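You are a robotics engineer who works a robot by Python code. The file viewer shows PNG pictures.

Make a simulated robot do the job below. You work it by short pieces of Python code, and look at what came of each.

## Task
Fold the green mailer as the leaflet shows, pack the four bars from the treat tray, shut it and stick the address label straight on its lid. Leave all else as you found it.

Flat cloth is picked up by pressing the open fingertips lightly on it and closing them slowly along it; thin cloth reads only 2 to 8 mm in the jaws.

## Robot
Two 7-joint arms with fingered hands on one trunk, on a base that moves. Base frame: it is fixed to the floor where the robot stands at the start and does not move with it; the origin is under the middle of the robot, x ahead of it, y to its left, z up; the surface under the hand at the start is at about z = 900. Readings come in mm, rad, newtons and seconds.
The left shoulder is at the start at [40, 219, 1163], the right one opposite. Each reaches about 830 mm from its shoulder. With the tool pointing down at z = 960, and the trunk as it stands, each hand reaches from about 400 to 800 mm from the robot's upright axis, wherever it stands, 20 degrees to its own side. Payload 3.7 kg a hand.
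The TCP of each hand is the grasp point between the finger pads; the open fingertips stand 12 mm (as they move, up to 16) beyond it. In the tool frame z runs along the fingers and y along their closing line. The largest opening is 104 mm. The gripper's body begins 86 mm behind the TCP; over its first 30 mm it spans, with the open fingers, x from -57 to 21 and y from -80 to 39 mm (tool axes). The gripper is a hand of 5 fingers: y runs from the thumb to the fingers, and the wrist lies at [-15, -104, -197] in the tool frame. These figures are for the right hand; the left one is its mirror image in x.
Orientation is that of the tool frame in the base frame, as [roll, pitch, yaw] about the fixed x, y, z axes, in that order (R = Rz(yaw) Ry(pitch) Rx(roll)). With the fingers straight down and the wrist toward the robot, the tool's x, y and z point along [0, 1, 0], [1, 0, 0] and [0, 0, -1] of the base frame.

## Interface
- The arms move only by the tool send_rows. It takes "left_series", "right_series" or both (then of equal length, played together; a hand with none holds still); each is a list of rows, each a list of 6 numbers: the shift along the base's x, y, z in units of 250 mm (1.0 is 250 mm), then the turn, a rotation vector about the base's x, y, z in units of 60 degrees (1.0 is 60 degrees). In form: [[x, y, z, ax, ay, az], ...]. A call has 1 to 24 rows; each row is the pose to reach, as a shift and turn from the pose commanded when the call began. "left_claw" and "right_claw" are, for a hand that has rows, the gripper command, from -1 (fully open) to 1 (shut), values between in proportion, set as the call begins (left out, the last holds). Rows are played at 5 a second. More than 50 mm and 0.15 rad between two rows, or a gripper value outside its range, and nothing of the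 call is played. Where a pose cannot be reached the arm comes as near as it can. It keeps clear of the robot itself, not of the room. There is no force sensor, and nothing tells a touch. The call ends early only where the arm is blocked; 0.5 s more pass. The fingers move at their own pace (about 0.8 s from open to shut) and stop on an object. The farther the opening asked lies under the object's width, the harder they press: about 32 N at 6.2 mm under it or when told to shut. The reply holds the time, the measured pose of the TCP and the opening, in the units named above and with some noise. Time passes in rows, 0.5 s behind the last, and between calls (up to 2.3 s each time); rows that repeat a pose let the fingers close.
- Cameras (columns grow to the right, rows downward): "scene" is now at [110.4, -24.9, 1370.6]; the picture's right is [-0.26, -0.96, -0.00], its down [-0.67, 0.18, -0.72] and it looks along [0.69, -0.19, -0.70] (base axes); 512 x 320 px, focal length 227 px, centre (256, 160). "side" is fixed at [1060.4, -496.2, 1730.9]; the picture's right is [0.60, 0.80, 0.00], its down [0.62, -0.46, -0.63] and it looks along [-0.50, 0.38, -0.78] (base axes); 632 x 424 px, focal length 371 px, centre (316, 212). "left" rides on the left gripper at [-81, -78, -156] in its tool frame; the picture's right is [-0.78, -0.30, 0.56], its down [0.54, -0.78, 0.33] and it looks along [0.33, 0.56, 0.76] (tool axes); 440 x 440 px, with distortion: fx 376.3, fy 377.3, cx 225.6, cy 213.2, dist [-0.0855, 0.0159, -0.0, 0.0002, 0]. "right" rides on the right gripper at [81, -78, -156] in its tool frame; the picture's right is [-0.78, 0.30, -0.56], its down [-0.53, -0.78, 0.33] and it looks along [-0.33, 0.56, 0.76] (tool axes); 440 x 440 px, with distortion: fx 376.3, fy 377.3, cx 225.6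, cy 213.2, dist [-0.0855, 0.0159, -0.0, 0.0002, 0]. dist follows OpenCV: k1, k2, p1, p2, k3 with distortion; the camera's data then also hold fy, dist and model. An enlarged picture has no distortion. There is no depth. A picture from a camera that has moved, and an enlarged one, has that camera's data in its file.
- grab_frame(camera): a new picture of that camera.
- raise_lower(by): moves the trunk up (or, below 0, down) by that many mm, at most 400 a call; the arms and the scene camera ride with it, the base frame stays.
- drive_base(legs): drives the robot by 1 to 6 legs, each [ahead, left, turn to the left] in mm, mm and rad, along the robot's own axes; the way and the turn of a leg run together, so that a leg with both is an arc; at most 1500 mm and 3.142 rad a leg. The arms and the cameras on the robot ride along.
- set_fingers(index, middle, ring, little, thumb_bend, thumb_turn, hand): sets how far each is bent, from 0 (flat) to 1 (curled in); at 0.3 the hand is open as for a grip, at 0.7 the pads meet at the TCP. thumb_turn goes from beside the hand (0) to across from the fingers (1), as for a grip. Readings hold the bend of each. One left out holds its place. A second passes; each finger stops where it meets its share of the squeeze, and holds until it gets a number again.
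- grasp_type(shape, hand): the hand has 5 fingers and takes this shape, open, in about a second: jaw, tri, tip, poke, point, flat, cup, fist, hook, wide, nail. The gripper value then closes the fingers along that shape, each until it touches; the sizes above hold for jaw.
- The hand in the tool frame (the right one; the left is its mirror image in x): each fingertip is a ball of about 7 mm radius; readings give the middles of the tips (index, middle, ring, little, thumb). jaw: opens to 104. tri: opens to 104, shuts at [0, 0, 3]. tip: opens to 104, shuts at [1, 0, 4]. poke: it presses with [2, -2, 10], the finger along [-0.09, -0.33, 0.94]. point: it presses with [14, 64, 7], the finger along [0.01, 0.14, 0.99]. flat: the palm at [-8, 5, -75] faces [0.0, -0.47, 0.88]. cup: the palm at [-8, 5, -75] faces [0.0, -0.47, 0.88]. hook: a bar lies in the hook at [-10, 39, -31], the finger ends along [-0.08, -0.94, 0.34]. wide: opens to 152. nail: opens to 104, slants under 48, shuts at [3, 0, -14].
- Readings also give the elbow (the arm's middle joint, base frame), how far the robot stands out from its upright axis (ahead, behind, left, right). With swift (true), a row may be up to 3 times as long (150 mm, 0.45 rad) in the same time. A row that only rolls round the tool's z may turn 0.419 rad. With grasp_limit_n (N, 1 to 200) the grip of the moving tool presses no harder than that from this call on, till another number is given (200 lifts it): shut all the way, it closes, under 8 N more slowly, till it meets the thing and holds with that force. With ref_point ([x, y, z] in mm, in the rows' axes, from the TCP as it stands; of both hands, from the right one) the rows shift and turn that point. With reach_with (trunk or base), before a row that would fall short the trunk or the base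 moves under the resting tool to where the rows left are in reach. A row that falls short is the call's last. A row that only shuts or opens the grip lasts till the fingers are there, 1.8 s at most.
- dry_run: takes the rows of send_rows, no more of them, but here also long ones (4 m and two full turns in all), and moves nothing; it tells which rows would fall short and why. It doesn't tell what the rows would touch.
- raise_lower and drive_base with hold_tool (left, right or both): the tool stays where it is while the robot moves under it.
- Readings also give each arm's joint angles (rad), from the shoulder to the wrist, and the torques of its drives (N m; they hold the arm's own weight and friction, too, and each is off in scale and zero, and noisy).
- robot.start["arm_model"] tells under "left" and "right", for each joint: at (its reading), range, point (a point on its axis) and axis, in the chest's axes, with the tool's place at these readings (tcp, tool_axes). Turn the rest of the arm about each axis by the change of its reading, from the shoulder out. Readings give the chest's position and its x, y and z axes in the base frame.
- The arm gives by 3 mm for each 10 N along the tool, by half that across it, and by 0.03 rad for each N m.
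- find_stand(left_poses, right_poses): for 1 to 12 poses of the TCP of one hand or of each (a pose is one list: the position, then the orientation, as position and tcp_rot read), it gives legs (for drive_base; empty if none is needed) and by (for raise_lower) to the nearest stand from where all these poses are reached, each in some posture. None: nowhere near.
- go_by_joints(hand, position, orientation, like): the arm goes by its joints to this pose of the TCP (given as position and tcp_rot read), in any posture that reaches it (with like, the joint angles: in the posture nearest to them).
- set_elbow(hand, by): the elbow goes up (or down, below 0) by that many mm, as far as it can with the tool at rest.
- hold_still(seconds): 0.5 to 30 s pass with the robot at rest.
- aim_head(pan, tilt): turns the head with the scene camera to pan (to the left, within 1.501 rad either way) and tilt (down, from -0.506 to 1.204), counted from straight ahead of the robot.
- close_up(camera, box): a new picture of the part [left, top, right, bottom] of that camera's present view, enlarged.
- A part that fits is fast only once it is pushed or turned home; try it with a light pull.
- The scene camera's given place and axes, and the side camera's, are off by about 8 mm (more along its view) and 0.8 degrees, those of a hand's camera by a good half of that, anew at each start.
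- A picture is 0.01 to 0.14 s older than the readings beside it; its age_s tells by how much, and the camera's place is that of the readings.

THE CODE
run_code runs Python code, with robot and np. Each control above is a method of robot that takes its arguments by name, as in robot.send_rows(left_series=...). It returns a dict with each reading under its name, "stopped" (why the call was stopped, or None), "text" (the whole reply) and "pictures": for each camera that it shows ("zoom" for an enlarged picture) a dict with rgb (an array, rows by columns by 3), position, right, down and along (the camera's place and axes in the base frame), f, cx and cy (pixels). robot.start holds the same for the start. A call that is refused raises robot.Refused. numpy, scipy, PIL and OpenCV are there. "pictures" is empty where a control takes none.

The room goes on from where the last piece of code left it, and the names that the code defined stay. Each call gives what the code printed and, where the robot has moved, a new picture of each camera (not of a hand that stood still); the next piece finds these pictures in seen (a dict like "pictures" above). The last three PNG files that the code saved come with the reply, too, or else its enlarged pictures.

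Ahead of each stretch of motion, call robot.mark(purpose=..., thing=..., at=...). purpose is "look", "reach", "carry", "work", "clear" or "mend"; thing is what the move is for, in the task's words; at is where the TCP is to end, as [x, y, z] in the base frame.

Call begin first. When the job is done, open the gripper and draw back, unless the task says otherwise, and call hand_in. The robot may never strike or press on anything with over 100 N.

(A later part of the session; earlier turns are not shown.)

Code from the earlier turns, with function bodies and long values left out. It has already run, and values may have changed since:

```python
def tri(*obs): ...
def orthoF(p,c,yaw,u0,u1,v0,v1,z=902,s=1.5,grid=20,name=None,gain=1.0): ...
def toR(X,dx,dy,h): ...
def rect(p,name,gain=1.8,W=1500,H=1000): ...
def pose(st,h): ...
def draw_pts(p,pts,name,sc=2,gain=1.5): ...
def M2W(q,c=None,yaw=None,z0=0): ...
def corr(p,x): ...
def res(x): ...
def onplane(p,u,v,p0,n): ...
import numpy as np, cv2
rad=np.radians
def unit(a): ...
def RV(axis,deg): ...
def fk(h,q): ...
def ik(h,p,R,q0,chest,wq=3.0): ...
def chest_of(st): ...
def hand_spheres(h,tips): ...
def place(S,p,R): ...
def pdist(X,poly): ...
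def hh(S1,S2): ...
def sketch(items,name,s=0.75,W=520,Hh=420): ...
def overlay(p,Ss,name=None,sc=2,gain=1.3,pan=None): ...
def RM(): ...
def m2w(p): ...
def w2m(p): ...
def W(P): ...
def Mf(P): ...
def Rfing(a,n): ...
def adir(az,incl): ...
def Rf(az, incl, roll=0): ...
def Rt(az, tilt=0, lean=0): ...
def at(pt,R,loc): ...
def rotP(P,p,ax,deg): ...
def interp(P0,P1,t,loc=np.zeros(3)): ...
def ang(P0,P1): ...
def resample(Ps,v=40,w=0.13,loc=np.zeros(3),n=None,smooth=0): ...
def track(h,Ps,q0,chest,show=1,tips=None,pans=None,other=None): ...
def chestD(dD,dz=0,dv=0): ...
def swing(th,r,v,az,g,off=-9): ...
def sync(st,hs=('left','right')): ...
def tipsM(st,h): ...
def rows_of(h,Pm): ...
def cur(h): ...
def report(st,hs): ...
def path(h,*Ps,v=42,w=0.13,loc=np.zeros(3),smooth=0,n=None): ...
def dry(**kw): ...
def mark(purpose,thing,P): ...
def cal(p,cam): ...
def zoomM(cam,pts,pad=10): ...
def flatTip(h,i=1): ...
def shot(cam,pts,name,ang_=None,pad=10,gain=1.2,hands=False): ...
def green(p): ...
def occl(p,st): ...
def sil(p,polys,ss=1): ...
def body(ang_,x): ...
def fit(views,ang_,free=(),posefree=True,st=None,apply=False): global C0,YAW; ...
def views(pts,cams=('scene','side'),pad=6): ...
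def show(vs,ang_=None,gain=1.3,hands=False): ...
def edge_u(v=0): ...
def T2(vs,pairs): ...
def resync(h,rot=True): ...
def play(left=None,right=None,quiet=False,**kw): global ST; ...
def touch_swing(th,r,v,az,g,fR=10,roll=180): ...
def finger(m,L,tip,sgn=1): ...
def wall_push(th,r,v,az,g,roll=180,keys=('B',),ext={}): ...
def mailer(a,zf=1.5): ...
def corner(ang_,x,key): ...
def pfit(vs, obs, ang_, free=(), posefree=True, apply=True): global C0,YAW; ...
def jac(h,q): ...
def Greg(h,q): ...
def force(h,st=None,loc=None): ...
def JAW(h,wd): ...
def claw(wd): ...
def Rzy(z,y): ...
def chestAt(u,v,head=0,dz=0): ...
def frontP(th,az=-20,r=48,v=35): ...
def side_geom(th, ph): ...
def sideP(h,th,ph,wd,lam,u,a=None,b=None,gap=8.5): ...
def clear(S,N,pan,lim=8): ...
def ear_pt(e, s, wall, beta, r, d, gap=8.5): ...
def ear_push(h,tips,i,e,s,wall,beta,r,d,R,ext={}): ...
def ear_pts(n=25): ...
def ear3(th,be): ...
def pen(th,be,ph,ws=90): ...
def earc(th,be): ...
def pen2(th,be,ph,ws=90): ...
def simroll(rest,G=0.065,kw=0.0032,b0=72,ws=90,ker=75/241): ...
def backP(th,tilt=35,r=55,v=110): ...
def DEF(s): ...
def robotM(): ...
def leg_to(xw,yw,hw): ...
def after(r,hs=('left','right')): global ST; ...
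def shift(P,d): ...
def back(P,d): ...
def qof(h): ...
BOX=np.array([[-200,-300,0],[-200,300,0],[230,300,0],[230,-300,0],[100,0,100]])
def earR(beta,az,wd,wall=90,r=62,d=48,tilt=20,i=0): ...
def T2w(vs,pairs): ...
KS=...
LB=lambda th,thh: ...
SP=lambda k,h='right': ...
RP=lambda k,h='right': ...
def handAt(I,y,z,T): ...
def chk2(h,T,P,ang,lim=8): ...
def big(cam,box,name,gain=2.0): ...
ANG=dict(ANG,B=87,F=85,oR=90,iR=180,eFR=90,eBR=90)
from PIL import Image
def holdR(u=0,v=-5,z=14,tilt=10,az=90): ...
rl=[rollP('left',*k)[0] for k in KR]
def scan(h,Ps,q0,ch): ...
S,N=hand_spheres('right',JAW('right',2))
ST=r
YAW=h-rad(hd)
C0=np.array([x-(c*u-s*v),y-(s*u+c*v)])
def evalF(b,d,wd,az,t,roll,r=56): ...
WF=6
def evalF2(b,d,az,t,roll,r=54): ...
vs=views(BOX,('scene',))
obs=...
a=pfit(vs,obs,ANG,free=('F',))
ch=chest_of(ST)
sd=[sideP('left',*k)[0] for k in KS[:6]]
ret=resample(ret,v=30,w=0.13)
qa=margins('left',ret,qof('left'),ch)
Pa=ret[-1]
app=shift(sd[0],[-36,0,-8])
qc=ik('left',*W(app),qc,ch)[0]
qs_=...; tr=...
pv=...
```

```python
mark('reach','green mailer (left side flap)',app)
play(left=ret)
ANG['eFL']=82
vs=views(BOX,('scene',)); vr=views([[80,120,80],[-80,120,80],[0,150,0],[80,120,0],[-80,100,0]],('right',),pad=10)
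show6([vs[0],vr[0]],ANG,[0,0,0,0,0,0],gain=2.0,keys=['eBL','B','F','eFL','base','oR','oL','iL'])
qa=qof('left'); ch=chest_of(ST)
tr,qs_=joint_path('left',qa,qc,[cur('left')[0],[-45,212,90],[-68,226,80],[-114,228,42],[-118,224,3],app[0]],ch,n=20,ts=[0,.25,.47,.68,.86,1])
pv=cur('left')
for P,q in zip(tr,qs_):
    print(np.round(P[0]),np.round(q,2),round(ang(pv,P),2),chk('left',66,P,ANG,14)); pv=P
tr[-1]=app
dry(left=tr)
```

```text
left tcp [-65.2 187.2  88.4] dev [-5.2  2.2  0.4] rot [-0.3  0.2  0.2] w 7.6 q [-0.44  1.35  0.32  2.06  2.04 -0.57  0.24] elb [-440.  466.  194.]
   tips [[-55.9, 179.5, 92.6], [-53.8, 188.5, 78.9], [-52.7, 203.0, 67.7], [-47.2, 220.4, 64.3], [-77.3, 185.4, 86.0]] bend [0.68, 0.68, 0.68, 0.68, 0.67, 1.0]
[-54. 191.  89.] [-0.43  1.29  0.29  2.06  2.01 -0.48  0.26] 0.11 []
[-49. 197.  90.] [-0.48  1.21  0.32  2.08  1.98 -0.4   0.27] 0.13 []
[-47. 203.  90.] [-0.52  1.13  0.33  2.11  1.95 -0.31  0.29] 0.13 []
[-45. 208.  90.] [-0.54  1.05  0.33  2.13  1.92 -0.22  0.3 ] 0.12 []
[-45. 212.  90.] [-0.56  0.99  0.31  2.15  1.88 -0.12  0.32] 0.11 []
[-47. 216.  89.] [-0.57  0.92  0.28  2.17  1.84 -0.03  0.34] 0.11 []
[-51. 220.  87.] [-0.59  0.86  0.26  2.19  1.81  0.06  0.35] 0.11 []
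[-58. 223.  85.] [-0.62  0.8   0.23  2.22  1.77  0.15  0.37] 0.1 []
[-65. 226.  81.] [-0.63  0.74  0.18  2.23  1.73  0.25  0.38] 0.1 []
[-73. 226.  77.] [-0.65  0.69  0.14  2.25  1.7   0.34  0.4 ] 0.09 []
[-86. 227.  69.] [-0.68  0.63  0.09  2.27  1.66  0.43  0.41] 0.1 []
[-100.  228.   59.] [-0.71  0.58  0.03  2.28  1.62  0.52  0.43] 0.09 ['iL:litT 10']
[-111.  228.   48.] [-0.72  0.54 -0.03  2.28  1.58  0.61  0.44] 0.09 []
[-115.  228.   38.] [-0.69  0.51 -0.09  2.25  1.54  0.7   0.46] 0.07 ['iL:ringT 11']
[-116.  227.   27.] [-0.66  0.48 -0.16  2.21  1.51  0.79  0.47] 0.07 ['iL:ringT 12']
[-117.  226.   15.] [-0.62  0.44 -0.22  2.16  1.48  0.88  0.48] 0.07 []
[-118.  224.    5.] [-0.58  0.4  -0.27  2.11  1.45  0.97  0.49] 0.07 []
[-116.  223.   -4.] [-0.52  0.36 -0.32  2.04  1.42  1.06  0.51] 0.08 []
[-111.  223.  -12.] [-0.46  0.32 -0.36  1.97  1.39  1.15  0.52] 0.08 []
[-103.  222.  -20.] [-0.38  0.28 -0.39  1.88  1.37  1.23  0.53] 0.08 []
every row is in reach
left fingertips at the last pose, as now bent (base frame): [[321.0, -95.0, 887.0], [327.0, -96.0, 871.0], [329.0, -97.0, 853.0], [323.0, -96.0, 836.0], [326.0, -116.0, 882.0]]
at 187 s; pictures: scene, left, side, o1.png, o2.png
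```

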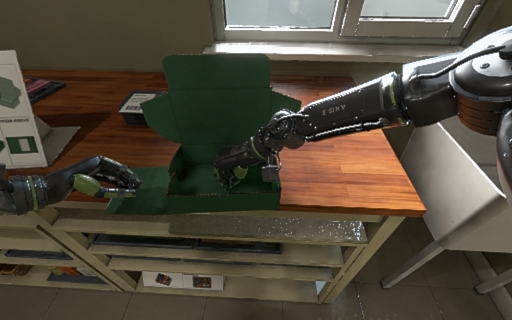

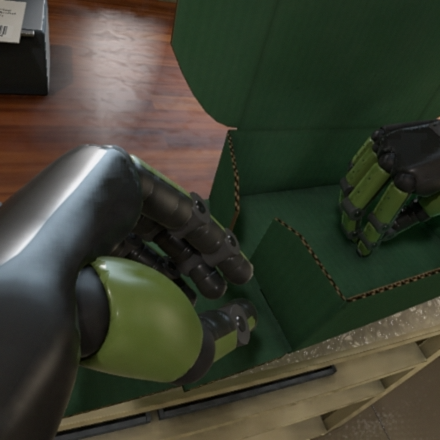

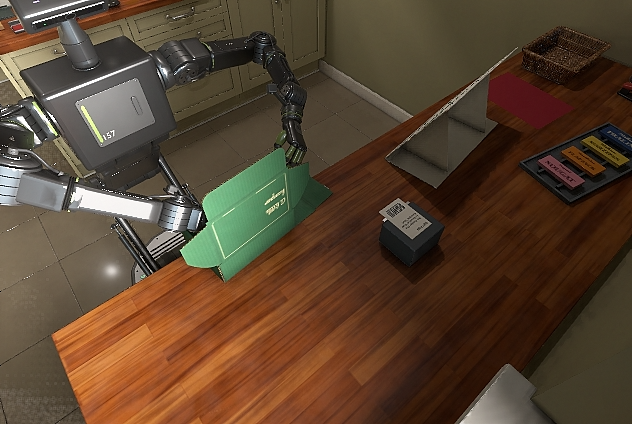

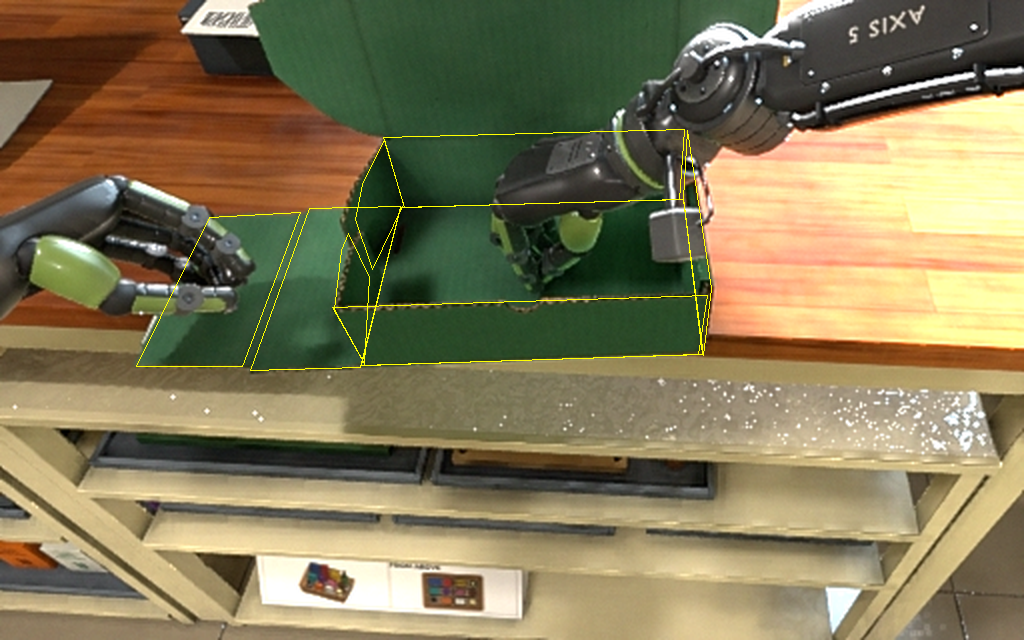

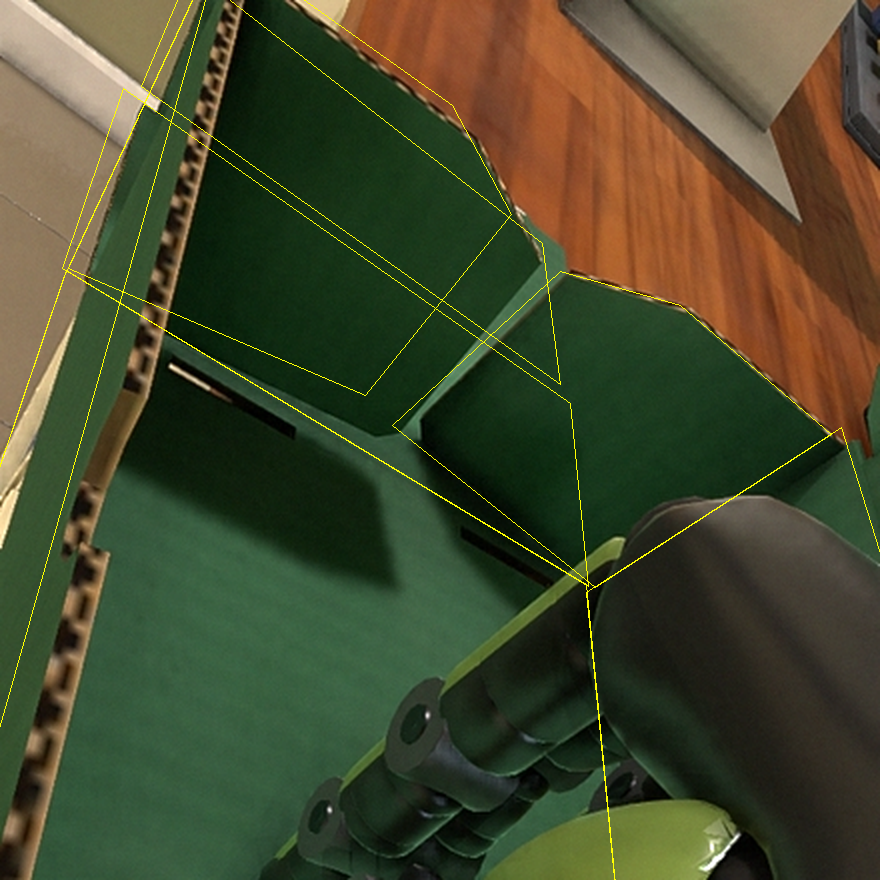

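```python
ANG.update(eFL=87,eBL=80)
play(left=tr,left_claw=claw(66))
vs=views(BOX,('scene',)); vl=views([[-80,120,0],[-80,285,0],[0,200,0],[-100,220,-30]],('left',),pad=20)
show6([vs[0],vl[0]],ANG,[0,0,0,0,0,0],gain=2.0,keys=['eBL','B','F','eFL','base','oR','oL','iL'])
rows=side_rows('left',KS[:6]); 
for P in [sd[0]]+rows: print(np.round(P[0]),chk('left',66,P,ANG,6)[-1:])
margins('left',rows+rl,qof('left'),chest_of(ST))
```

```text
left tcp [-105.2  222.4  -20. ] dev [-2.3  0.5 -0.2] rot [ 0.  -0.4  0. ] w 64.5 q [-0.43  0.2  -0.3   1.88  1.28  1.14  0.57] elb [-550.  219.  -29.]
   tips [[-103.3, 262.9, -15.8], [-97.4, 261.5, -32.4], [-95.6, 260.3, -49.1], [-101.9, 261.4, -66.4], [-102.4, 180.8, -16.1]] bend [0.45, 0.45, 0.45, 0.45, 0.46, 1.0]
[-67. 222. -12.] ['iL:idxT -0']
[-66. 223.  -0.] ['iL:idx -6']
[-66. 222.  11.] ['iL:mid -7']
[-65. 221.  21.] ['iL:ring -10']
[-65. 218.  31.] ['iL:lit -9']
[-64. 215.  41.] ['iL:lit 3']
[-63. 210.  49.] ['oL:th 5']
[-63. 205.  58.] []
[-62. 199.  65.] []
[-61. 192.  73.] []
[-60. 185.  79.] []
[-60. 177.  84.] []
[-59. 169.  89.] []
[-58. 160.  93.] []
left 0.61(j2) 0.65(j2) 0.69(j2) 0.69(j4) 0.70(j4) 0.70(j4) 0.69(j4) 0.69(j4) 0.68(j4) 0.66(j4) 0.65(j4) 0.64(j4) 0.62(j4) 0.62(j4) 0.60(j4) 0.73(j4) 0.75(j4) 0.71(j4)
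at 192 s; pictures: scene, left, side, o1.png, o2.png
```

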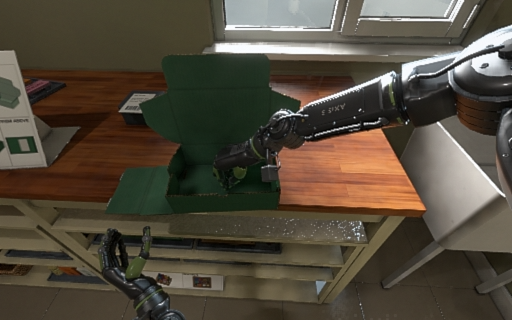

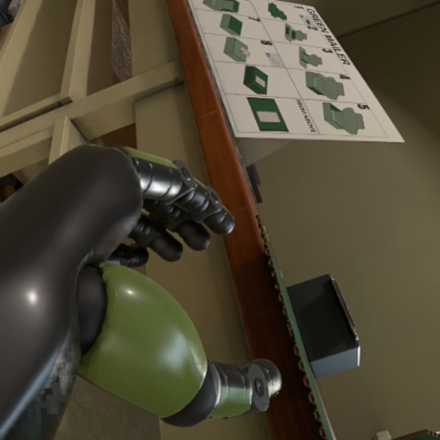

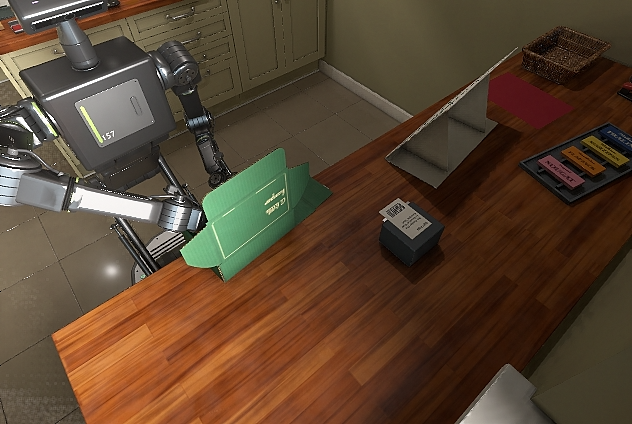

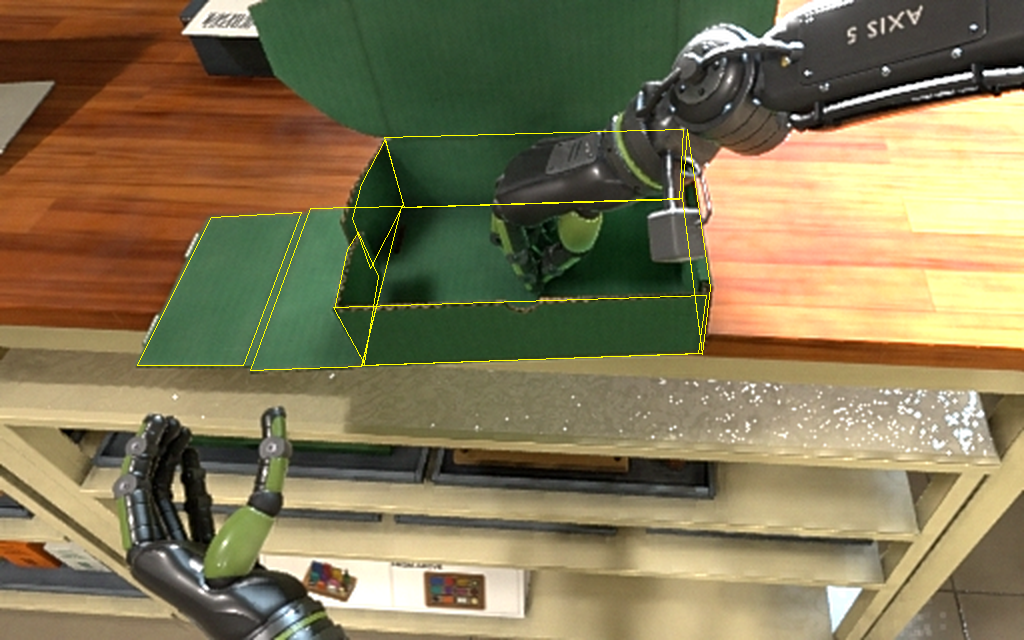

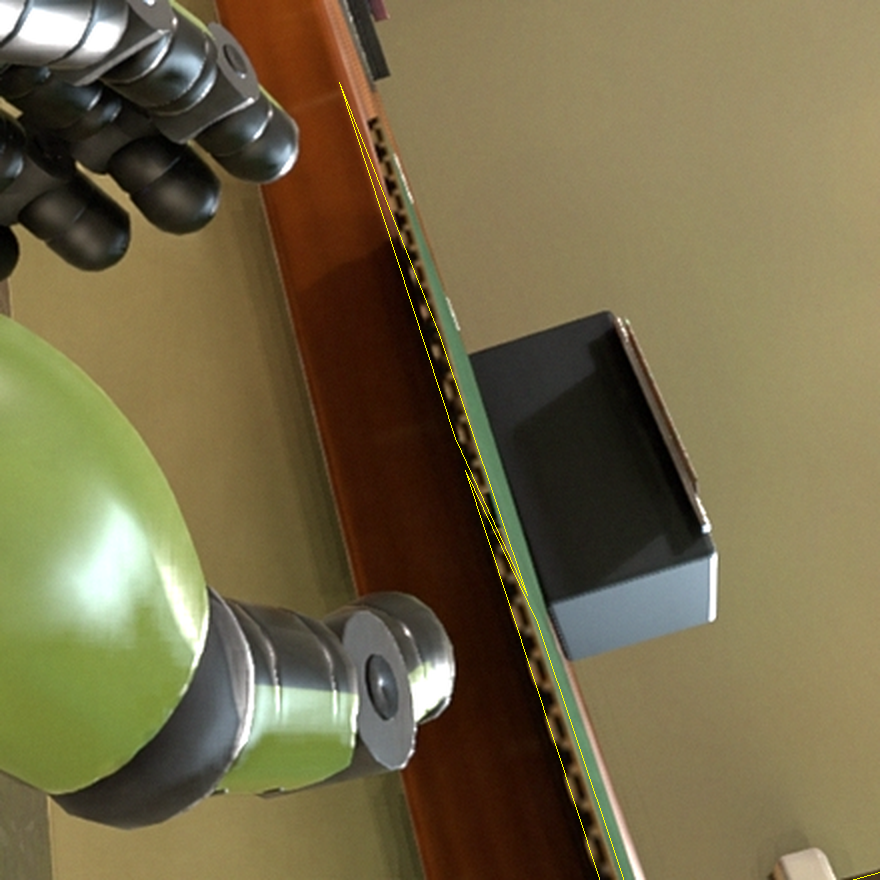

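```python
KL=[(0,0,66,20,-56,58),(12,0,66,21,-56,58),(25,4,66,22,-55,58),(45,11,66,26,-54,58),(58,17,66,30,-53,58),(72,23,66,35,-52,58)]
P0=sideP('left',*KL[0])[0]
rows=path('left',shift(P0,[-12,0,-7]),shift(P0,[0,0,-3]),v=25)+side_rows('left',KL[:4])
mark('work','green mailer (left side wall up)',rows[-1])
play(left=rows); force('left'); report(ST,['right'])
ANG.update(oL=45,iL=11)
vs=views(BOX,('scene',)); vr=views([[80,120,80],[-80,120,80],[0,200,80],[80,120,0],[-80,100,0]],('right',),pad=10)
show6([vs[0],vr[0]],ANG,[0,0,0,0,0,0],gain=2.0,keys=['eBL','B','F','eFL','base','oR','oL','iL'])
```

```text
left tcp [-59.9 199.8  65.5] dev [-1.2  0.6  0. ] rot [-0.1 -0.2 -0.2] w 52.8 q [-0.28  0.53 -0.3   1.83  0.9   1.09  0.25] elb [-492.  321.   -8.]
   tips [[-59.0, 218.1, 94.6], [-52.3, 231.3, 87.4], [-47.7, 245.1, 78.7], [-52.1, 259.9, 68.8], [-57.9, 178.6, 44.4]] bend [0.49, 0.47, 0.45, 0.45, 0.52, 1.0]
left pushes with [ 3.  -0.8  0.9] dtau [ 2.36 -0.18 -0.02 -1.29 -0.46 -0.18  0.19]
right tcp [-4.9 -5.2 13.7] dev [-1.8  0.9  5.2] rot [0.1 0.  0.3] w 0.0 q [ 1.92  0.19 -2.32  1.52 -0.2   0.32  2.  ] elb [-159. -336.  355.]
   tips [[-10.8, 0.7, 9.8], [5.0, -2.3, 11.8], [22.6, -7.7, 13.8], [37.5, -9.8, 26.7], [-2.6, -2.4, 14.1]] bend [0.7, 0.71, 0.71, 0.71, 0.76, 1.0]
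at 194 s; pictures: scene, left, side, o1.png, o2.png
```

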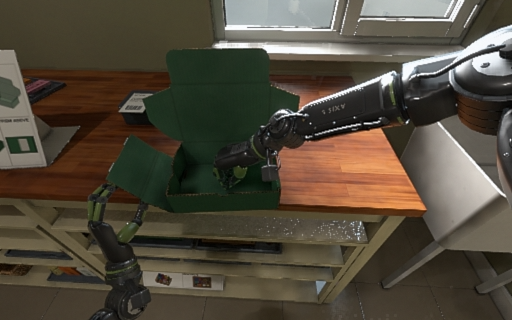

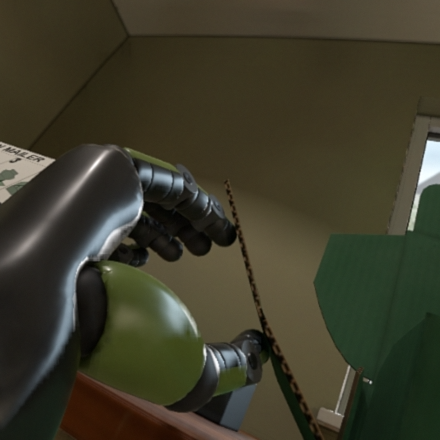

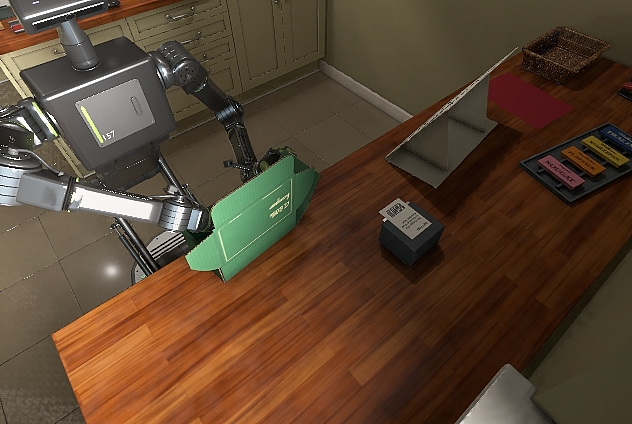

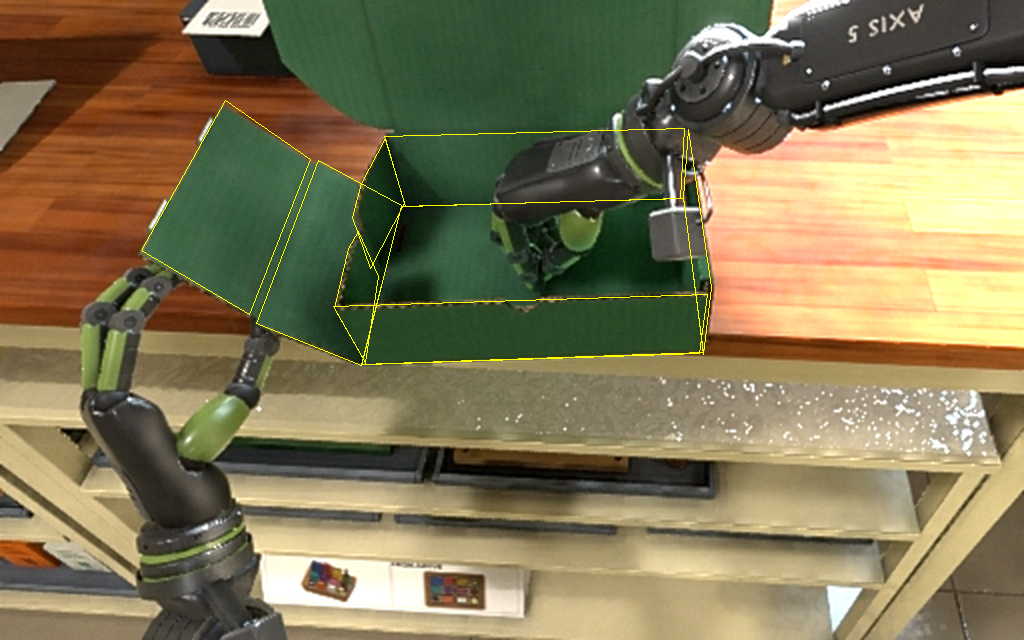

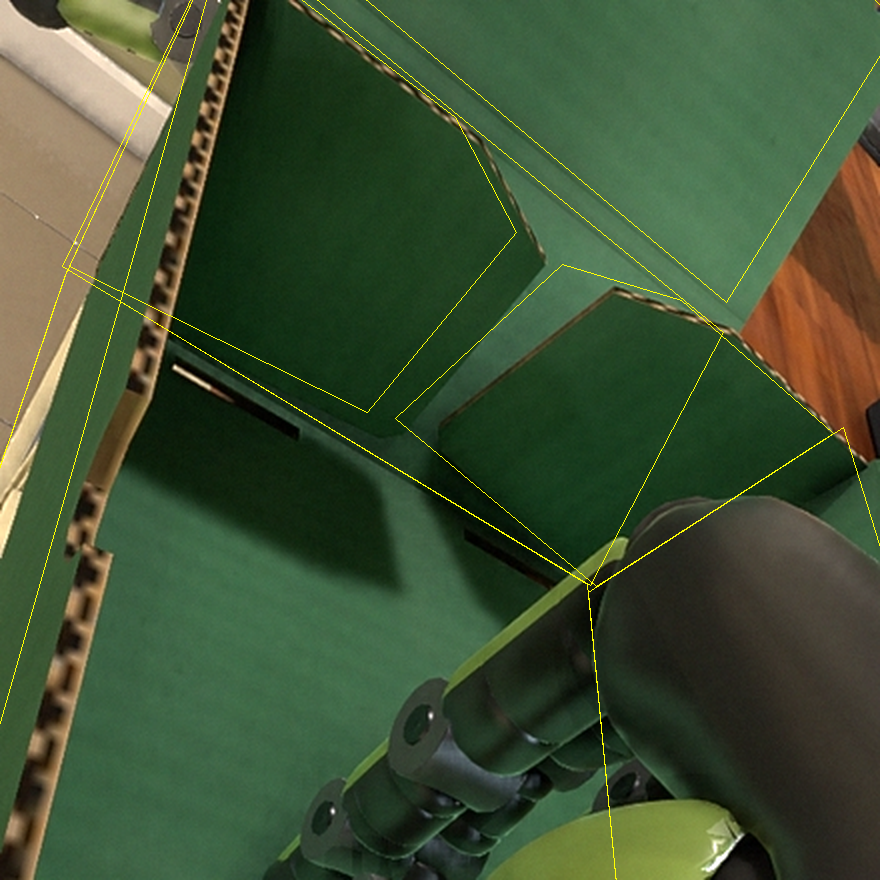

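```python
HRS=place(S,*Mf(pose(ST,'right')))
KR=[(72,23,62,35,-53,47,0),(88,35,62,45,-50,46,2),(90,62,64,57,-47,48,1),(90,90,66,69,-44,50,0),(90,112,60,77,-42,53,0),(90,136,45,83,-40,55,0),(90,158,27,86,-38,55,0),(90,180,9,88,-36,55,0)]
rl=[]
for k in KR:
    P,a,d=rollP('left',*k); rl.append(P); Sw=hand_spheres('left',JAW('left',k[2]))[0]
    print(k,np.round(P[0]),'a',a,d,np.round(P[1][:,1],2),chk('left',k[2],P,dict(ANG,oL=k[0],iL=k[1],eFL=90,eBL=90),7),round(hh(place(Sw,*P),HRS)))
margins('left',resample([cur('left')]+rl),qof('left'),chest_of(ST)); print(leaf_clear('left',rl))
print(np.round(sideP('left',*KL[5])[0][0]),sideP('left',*KL[5])[1])
```

```text
(72, 23, 62, 35, -53, 47, 0) [-55. 157.  92.] a 58.0 0.3 [0.   0.11 0.99] ['oL:thT -0', 'iL:idxT 0'] 124
(88, 35, 62, 45, -50, 46, 2) [-50. 127.  97.] a 58.0 0.1 [-0.   -0.33  0.95] ['eFL:thT 7', 'oL:thT 2', 'iL:idxT -0'] 87
(90, 62, 64, 57, -47, 48, 1) [-45. 112.  90.] a 55.0 0.3 [ 0.   -0.62  0.79] ['eFL:thT 4', 'oL:thT 1', 'iL:idxT -0'] 60
(90, 90, 66, 69, -44, 50, 0) [-41. 104.  73.] a 42.0 0.0 [-0.   -0.76  0.65] ['eFL:thT 3', 'oL:thT -0', 'iL:idxT -0'] 42
(90, 112, 60, 77, -42, 53, 0) [-38. 102.  60.] a 36.0 0.0 [-0.   -0.87  0.48] ['eFL:thT 3', 'oL:thT -0', 'iL:idxT -0'] 37
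(90, 136, 45, 83, -40, 55, 0) [-35. 101.  60.] a 57.0 0.0 [ 0.   -0.99 -0.13] ['eFL:thT 3', 'oL:thT -0', 'sL:th 1', 'iL:idxT 0'] 19
(90, 158, 27, 86, -38, 55, 0) [-32. 109.  39.] a 32.0 -1.6 [-0.   -1.    0.03] ['eFL:thT 1', 'oL:thT -2', 'iL:idxT -0'] 38
(90, 180, 9, 88, -36, 55, 0) [-30. 119.  32.] a 28.0 0.0 [ 0.   -0.99 -0.14] ['eFL:thT 3', 'oL:thT -0', 'sL:th 4', 'iL:idxT -0'] 42
left 0.68(j4) 0.67(j4) 0.66(j4) 0.64(j4) 0.61(j4) 0.60(j4) 0.58(j4) 0.55(j4) 0.54(j4) 0.53(j4) 0.53(j4) 0.54(j4) 0.58(j4) 0.62(j4) 0.65(j4) 0.68(j4) 0.67(j4) 0.65(j4) 0.65(j4) 0.65(j4) 0.61(j7) 0.69(j7) 0.74(j7) 0.67(j7)
[322, 283, 263, 244, 244, 315, 284, 295]
[-56. 157.  94.] 51.25
at 194 s; pictures: none, as the robot has not moved
```

```python
KR=[(58,17,60,30,-54,46,0),(72,23,60,35,-53,45,0),(88,35,60,45,-50,44,2),(90,62,60,57,-47,46,2),(90,90,60,69,-44,50,1),(90,112,60,77,-42,53,0)]
for k in KR:
    P,a,d=rollP('left',*k); print(k,np.round(P[0]),a,d,np.round(P[1][:,1],2))
rows=roll_rows('left',KR,w=0.125,v=20); print(len(rows))
mark('work','green mailer (roll the left inner panel over)',rows[-1])
play(left=rows,left_claw=claw(60)); force('left'); report(ST,['right'])
ANG.update(oL=90,iL=112,eFL=90,eBL=90)
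vs=views(BOX,('scene',)); vr=views([[80,120,80],[-80,120,80],[0,40,80],[80,120,0],[-80,100,0]],('right',),pad=10)
show6([vs[0],vr[0]],ANG,[0,0,0,0,0,0],gain=2.0,keys=['B','F','base','oR','oL','iL'])
```

```text
(58, 17, 60, 30, -54, 46, 0) [-57. 180.  79.] 58.0 0.3 [0.   0.42 0.91]
(72, 23, 60, 35, -53, 45, 0) [-55. 157.  91.] 58.0 0.0 [-0.    0.12  0.99]
(88, 35, 60, 45, -50, 44, 2) [-50. 128.  96.] 58.0 0.3 [ 0.   -0.32  0.95]
(90, 62, 60, 57, -47, 46, 2) [-45. 114.  92.] 58.0 0.0 [ 0.   -0.64  0.77]
(90, 90, 60, 69, -44, 50, 1) [-41. 104.  80.] 54.0 0.2 [ 0.   -0.84  0.54]
(90, 112, 60, 77, -42, 53, 0) [-38. 102.  60.] 36.0 0.0 [-0.   -0.87  0.48]
17
left tcp [-39.9 102.   60.9] dev [-2.3  0.5  0.4] rot [0.1 0.3 0. ] w 60.1 q [ 0.98  1.21 -1.11  1.84 -0.74  0.81  1.72] elb [-316.  445.  199.]
   tips [[-45.2, 66.5, 74.9], [-27.8, 68.3, 77.4], [-12.5, 71.2, 84.2], [-2.0, 78.4, 96.0], [-38.6, 133.3, 39.7]] bend [0.46, 0.47, 0.47, 0.48, 0.48, 1.0]
left pushes with [ 2.5  3.9 -1.4] dtau [ 0.75  0.66  0.34 -3.   -0.75 -0.15  0.16]
right tcp [-5.3 -6.6 14. ] dev [-2.3 -0.4  5.5] rot [0.1 0.  0.3] w 0.0 q [ 1.92  0.19 -2.32  1.53 -0.2   0.31  2.  ] elb [-159. -336.  355.]
   tips [[-11.2, -0.7, 10.1], [4.6, -3.6, 12.1], [22.2, -9.1, 14.1], [37.1, -11.1, 27.0], [-3.0, -3.7, 14.4]] bend [0.7, 0.71, 0.71, 0.71, 0.76, 1.0]
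at 198 s; pictures: scene, left, side, o1.png, o2.png
```

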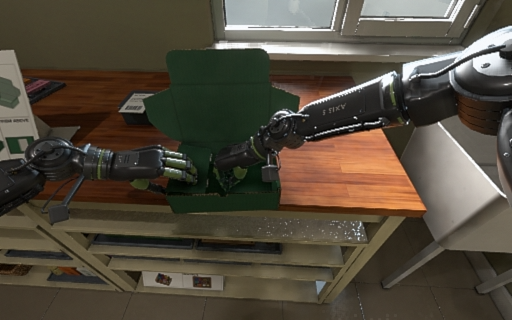

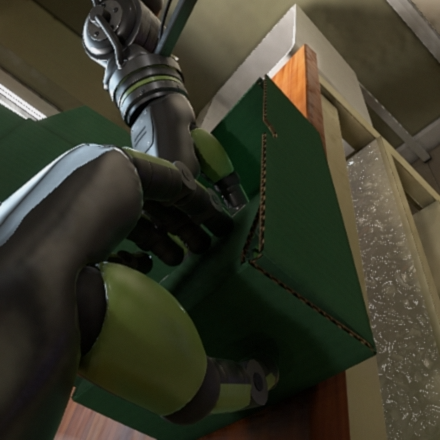

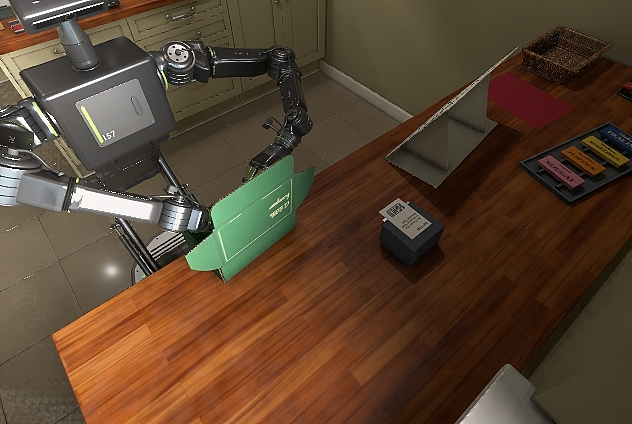

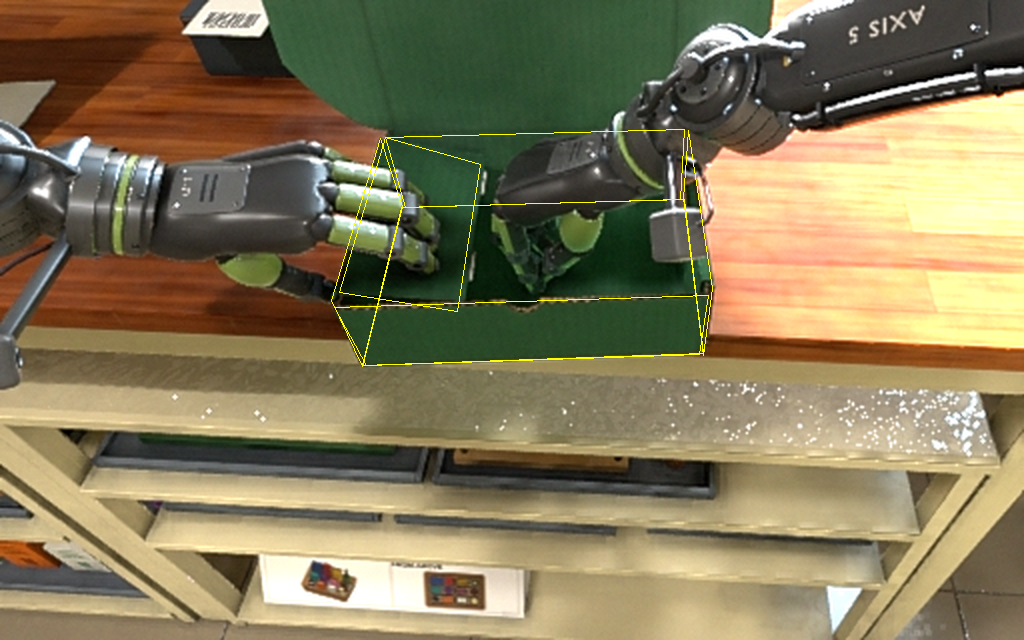

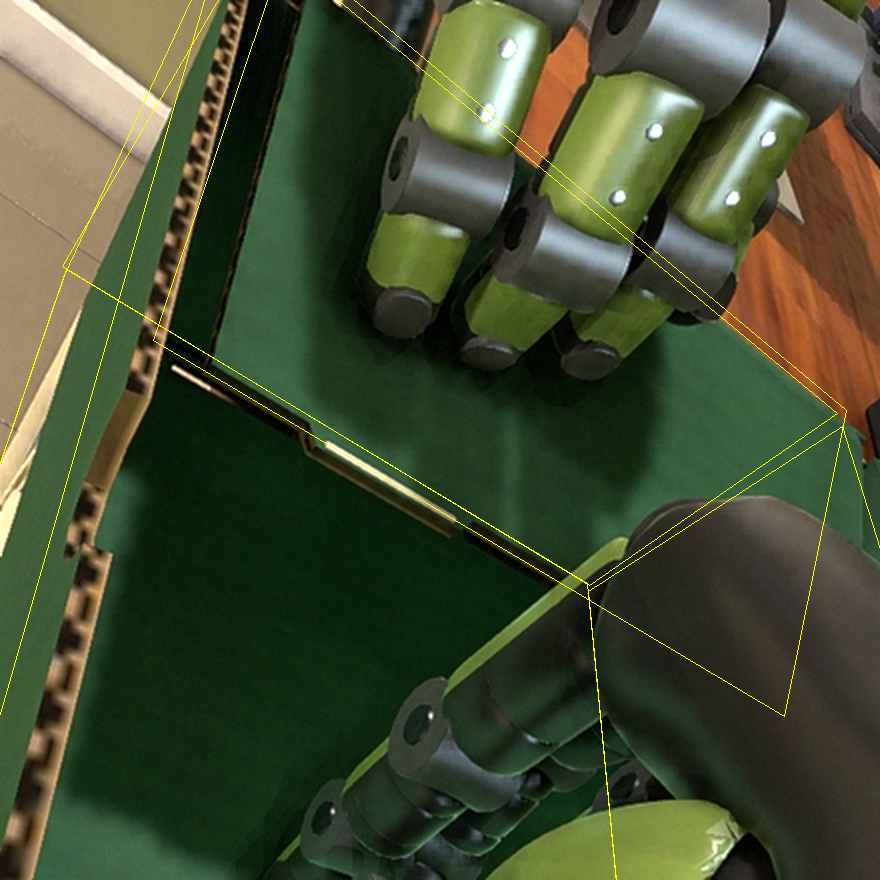

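```python
def handLR(v,z,psi,lam,u):
    y=np.array([0,-np.cos(rad(psi)),np.sin(rad(psi))]); m=np.array([0,-np.sin(rad(psi)),-np.cos(rad(psi))])
    return (np.array([u,v,z],float),Rzy(np.cos(rad(lam))*np.array([1.,0,0])+np.sin(rad(lam))*m,y))
for wd,P,ph in [(46,handLR(103,42,17,83,-35),140),(28,handLR(111,29,8,86,-33),160),(9,handLR(120.3,24,4,88,-32),180)]:
    T=JAW('left',wd); print(wd,np.round(P[0]+P[1]@T[0],1),np.round(P[0]+P[1]@T[4],1),chk('left',wd,P,dict(ANG,iL=ph),7),round(hh(place(hand_spheres('left',T)[0],*P),HRS)))
P1=handLR(103,42,17,83,-35); P2=handLR(111,29,8,86,-33)
play(left=path('left',P1,n=4),left_claw=claw(46)); force('left')
big('scene',[150,130,270,222],'a.png',2.4)
```

```text
46 [-40.2  72.4  43.8] [-34.3 130.8  27.8] ['eFL:thT 1', 'oL:thT -2', 'iL:idxT 1'] 37
28 [-38.6  89.4  25.5] [-32.6 131.9  20.9] ['eFL:thT 2', 'oL:thT -1', 'iL:idxT -2'] 44
9 [-37.8 108.5  19.7] [-31.9 132.5  19.3] ['eFL:thT 3', 'eBL:litT 5', 'oL:thT -0', 'iL:idxT -0'] 56
left tcp [-37.1 104.1  41.5] dev [-2.1  1.1 -0.5] rot [ 0.1  0.2 -0.1] w 45.1 q [ 1.14  1.12 -1.22  1.8  -0.99  0.95  1.98] elb [-286.  431.  203.]
   tips [[-42.4, 72.9, 45.6], [-26.2, 74.7, 47.5], [-9.5, 78.8, 52.5], [3.3, 80.8, 65.6], [-36.4, 129.1, 32.2]] bend [0.52, 0.52, 0.55, 0.55, 0.54, 1.0]
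left pushes with [ 3.5  2.1 -1. ] dtau [ 0.58 -0.01  0.53 -2.91 -0.54 -0.23  0.2 ]
at 200 s; pictures: scene, left, side, a.png
```

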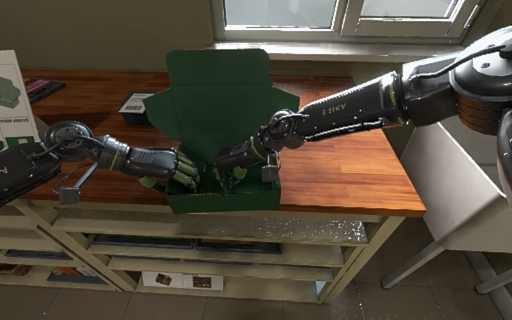

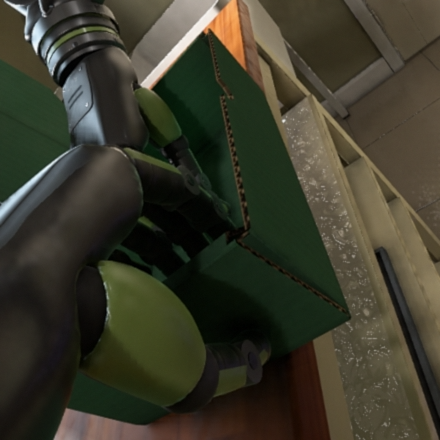

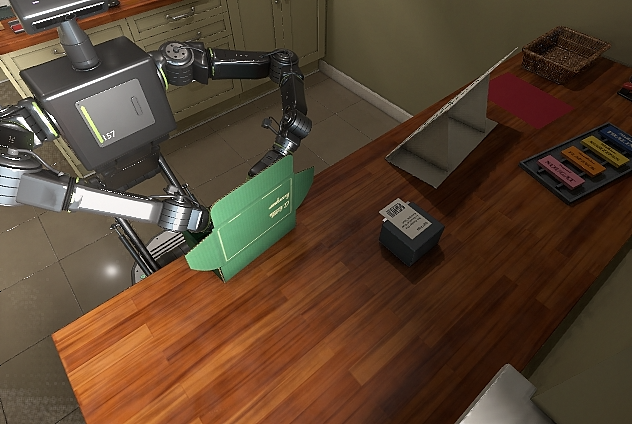

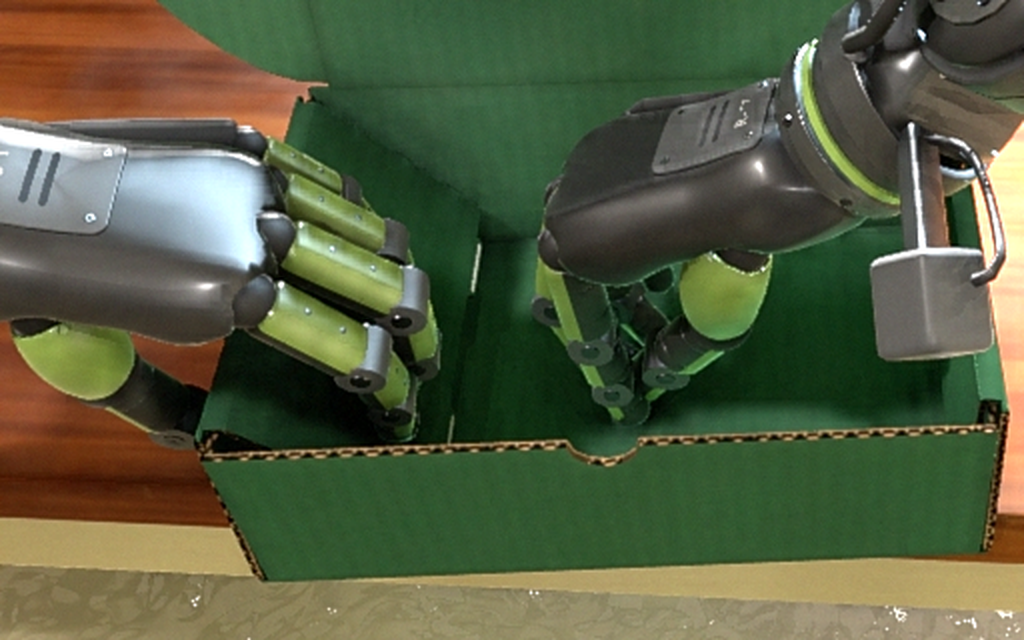

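```python
P2=handLR(109.5,27,8,86,-33); P3=handLR(119.3,24,4,88,-32)
play(left=path('left',P2,n=3),left_claw=claw(28)); force('left')
play(left=path('left',P3,n=3)+[P3],left_claw=1.0); force('left'); report(ST,['right'])
big('scene',[150,130,270,222],'a.png',2.4); big('right',[150,50,330,230],'b.png',2.4)
```

```text
left tcp [-33.7 112.7  27.3] dev [-0.7  3.2  0.3] rot [ 0.1 -0.   0.3] w 30.7 q [ 1.22  1.07 -1.29  1.77 -1.14  1.04  2.11] elb [-268.  417.  212.]
   tips [[-40.1, 92.1, 26.4], [-22.4, 92.2, 28.8], [-5.7, 91.0, 32.6], [7.7, 93.2, 45.6], [-34.4, 127.3, 23.6]] bend [0.61, 0.61, 0.59, 0.6, 0.61, 1.0]
left pushes with [ 3.5 -0.2 -0.3] dtau [-0.16 -0.43  1.28 -2.08 -0.08 -0.56  0.13]
left tcp [-32.6 117.   26.9] dev [-0.6 -2.3  2.9] rot [-0.5 -0.2 -0.1] w 22.8 q [ 1.26  1.04 -1.3   1.74 -1.16  1.11  2.15] elb [-261.  417.  215.]
   tips [[-38.0, 98.7, 25.4], [-22.0, 99.4, 25.9], [-5.3, 99.6, 30.0], [9.1, 101.0, 41.2], [-33.5, 126.5, 24.8]] bend [0.63, 0.63, 0.63, 0.64, 0.64, 1.0]
left pushes with [ 2.8  8.1 -4. ] dtau [-1.62  3.13 -1.24 -4.79 -1.37  0.79  0.18]
right tcp [-6.  -6.7 14.2] dev [-3.  -0.5  5.7] rot [0.1 0.1 0.3] w 0.0 q [ 1.92  0.18 -2.32  1.53 -0.2   0.31  2.  ] elb [-158. -337.  359.]
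   tips [[-12.1, -3.8, 11.2], [6.7, -4.9, 12.3], [21.4, -9.2, 14.3], [36.4, -11.2, 27.1], [-2.7, -3.4, 15.6]] bend [0.71, 0.71, 0.71, 0.71, 0.77, 1.0]
at 203 s; pictures: scene, left, side, a.png, b.png
```

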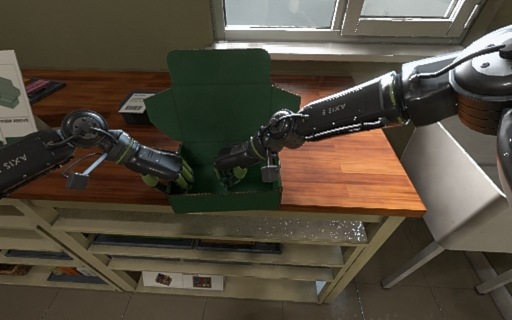

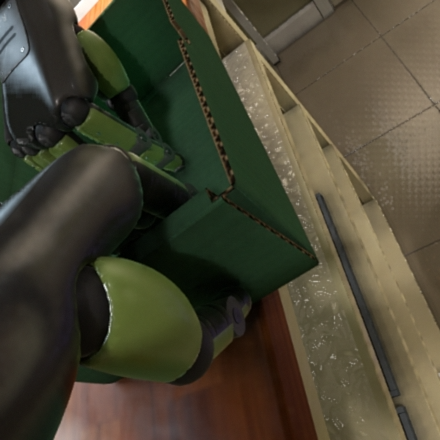

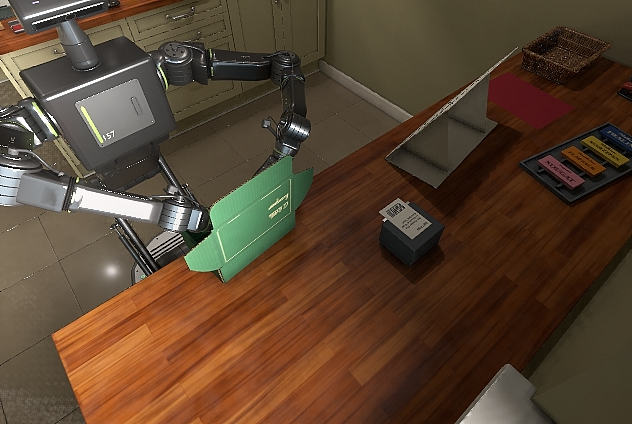

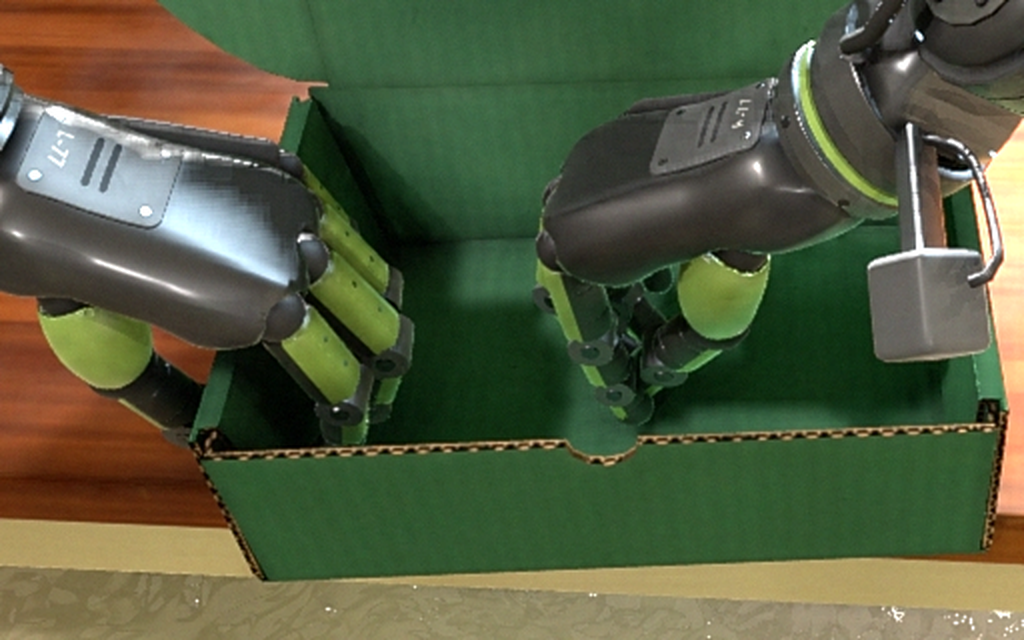

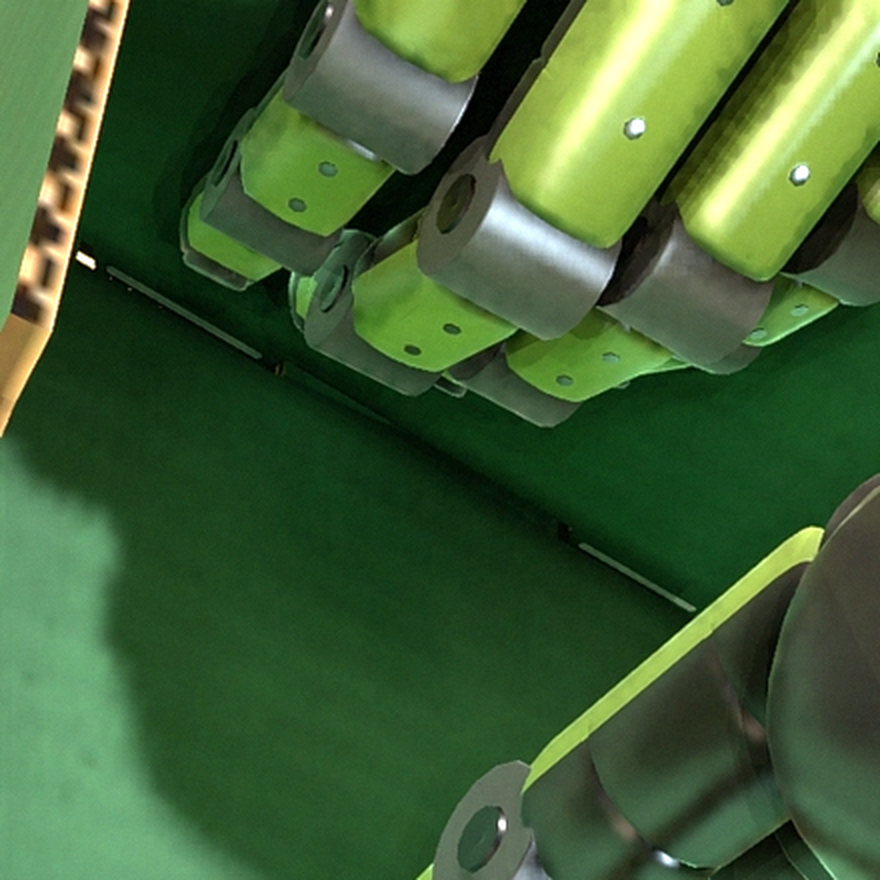

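```python
vr0=vr[0]
vr=views([[80,120,80],[-80,120,80],[0,40,80],[80,120,0],[-80,100,0]],('right',),pad=10)
def crop(v,box,g): return Image.fromarray(np.clip(v['rgb']*g,0,255).astype('uint8')).crop(box).resize((1000,640),Image.LANCZOS)
a_=crop(vr0,(60,160,310,320),3.2); b_=crop(vr[0],(60,160,310,320),3.2)
im=Image.new('RGB',(1000,1280)); im.paste(a_,(0,0)); im.paste(b_,(0,640)); im.save('a.png')
print(vr0['cx'],vr0['cy'],vr0['f'],vr[0]['cx'],vr[0]['cy'],vr[0]['f'])
big('left',[150,150,340,340],'b.png',2.4)
```

```text
174.9 352.0 549.8 172.7 350.7 547.8
at 203 s; pictures: a.png, b.png
```

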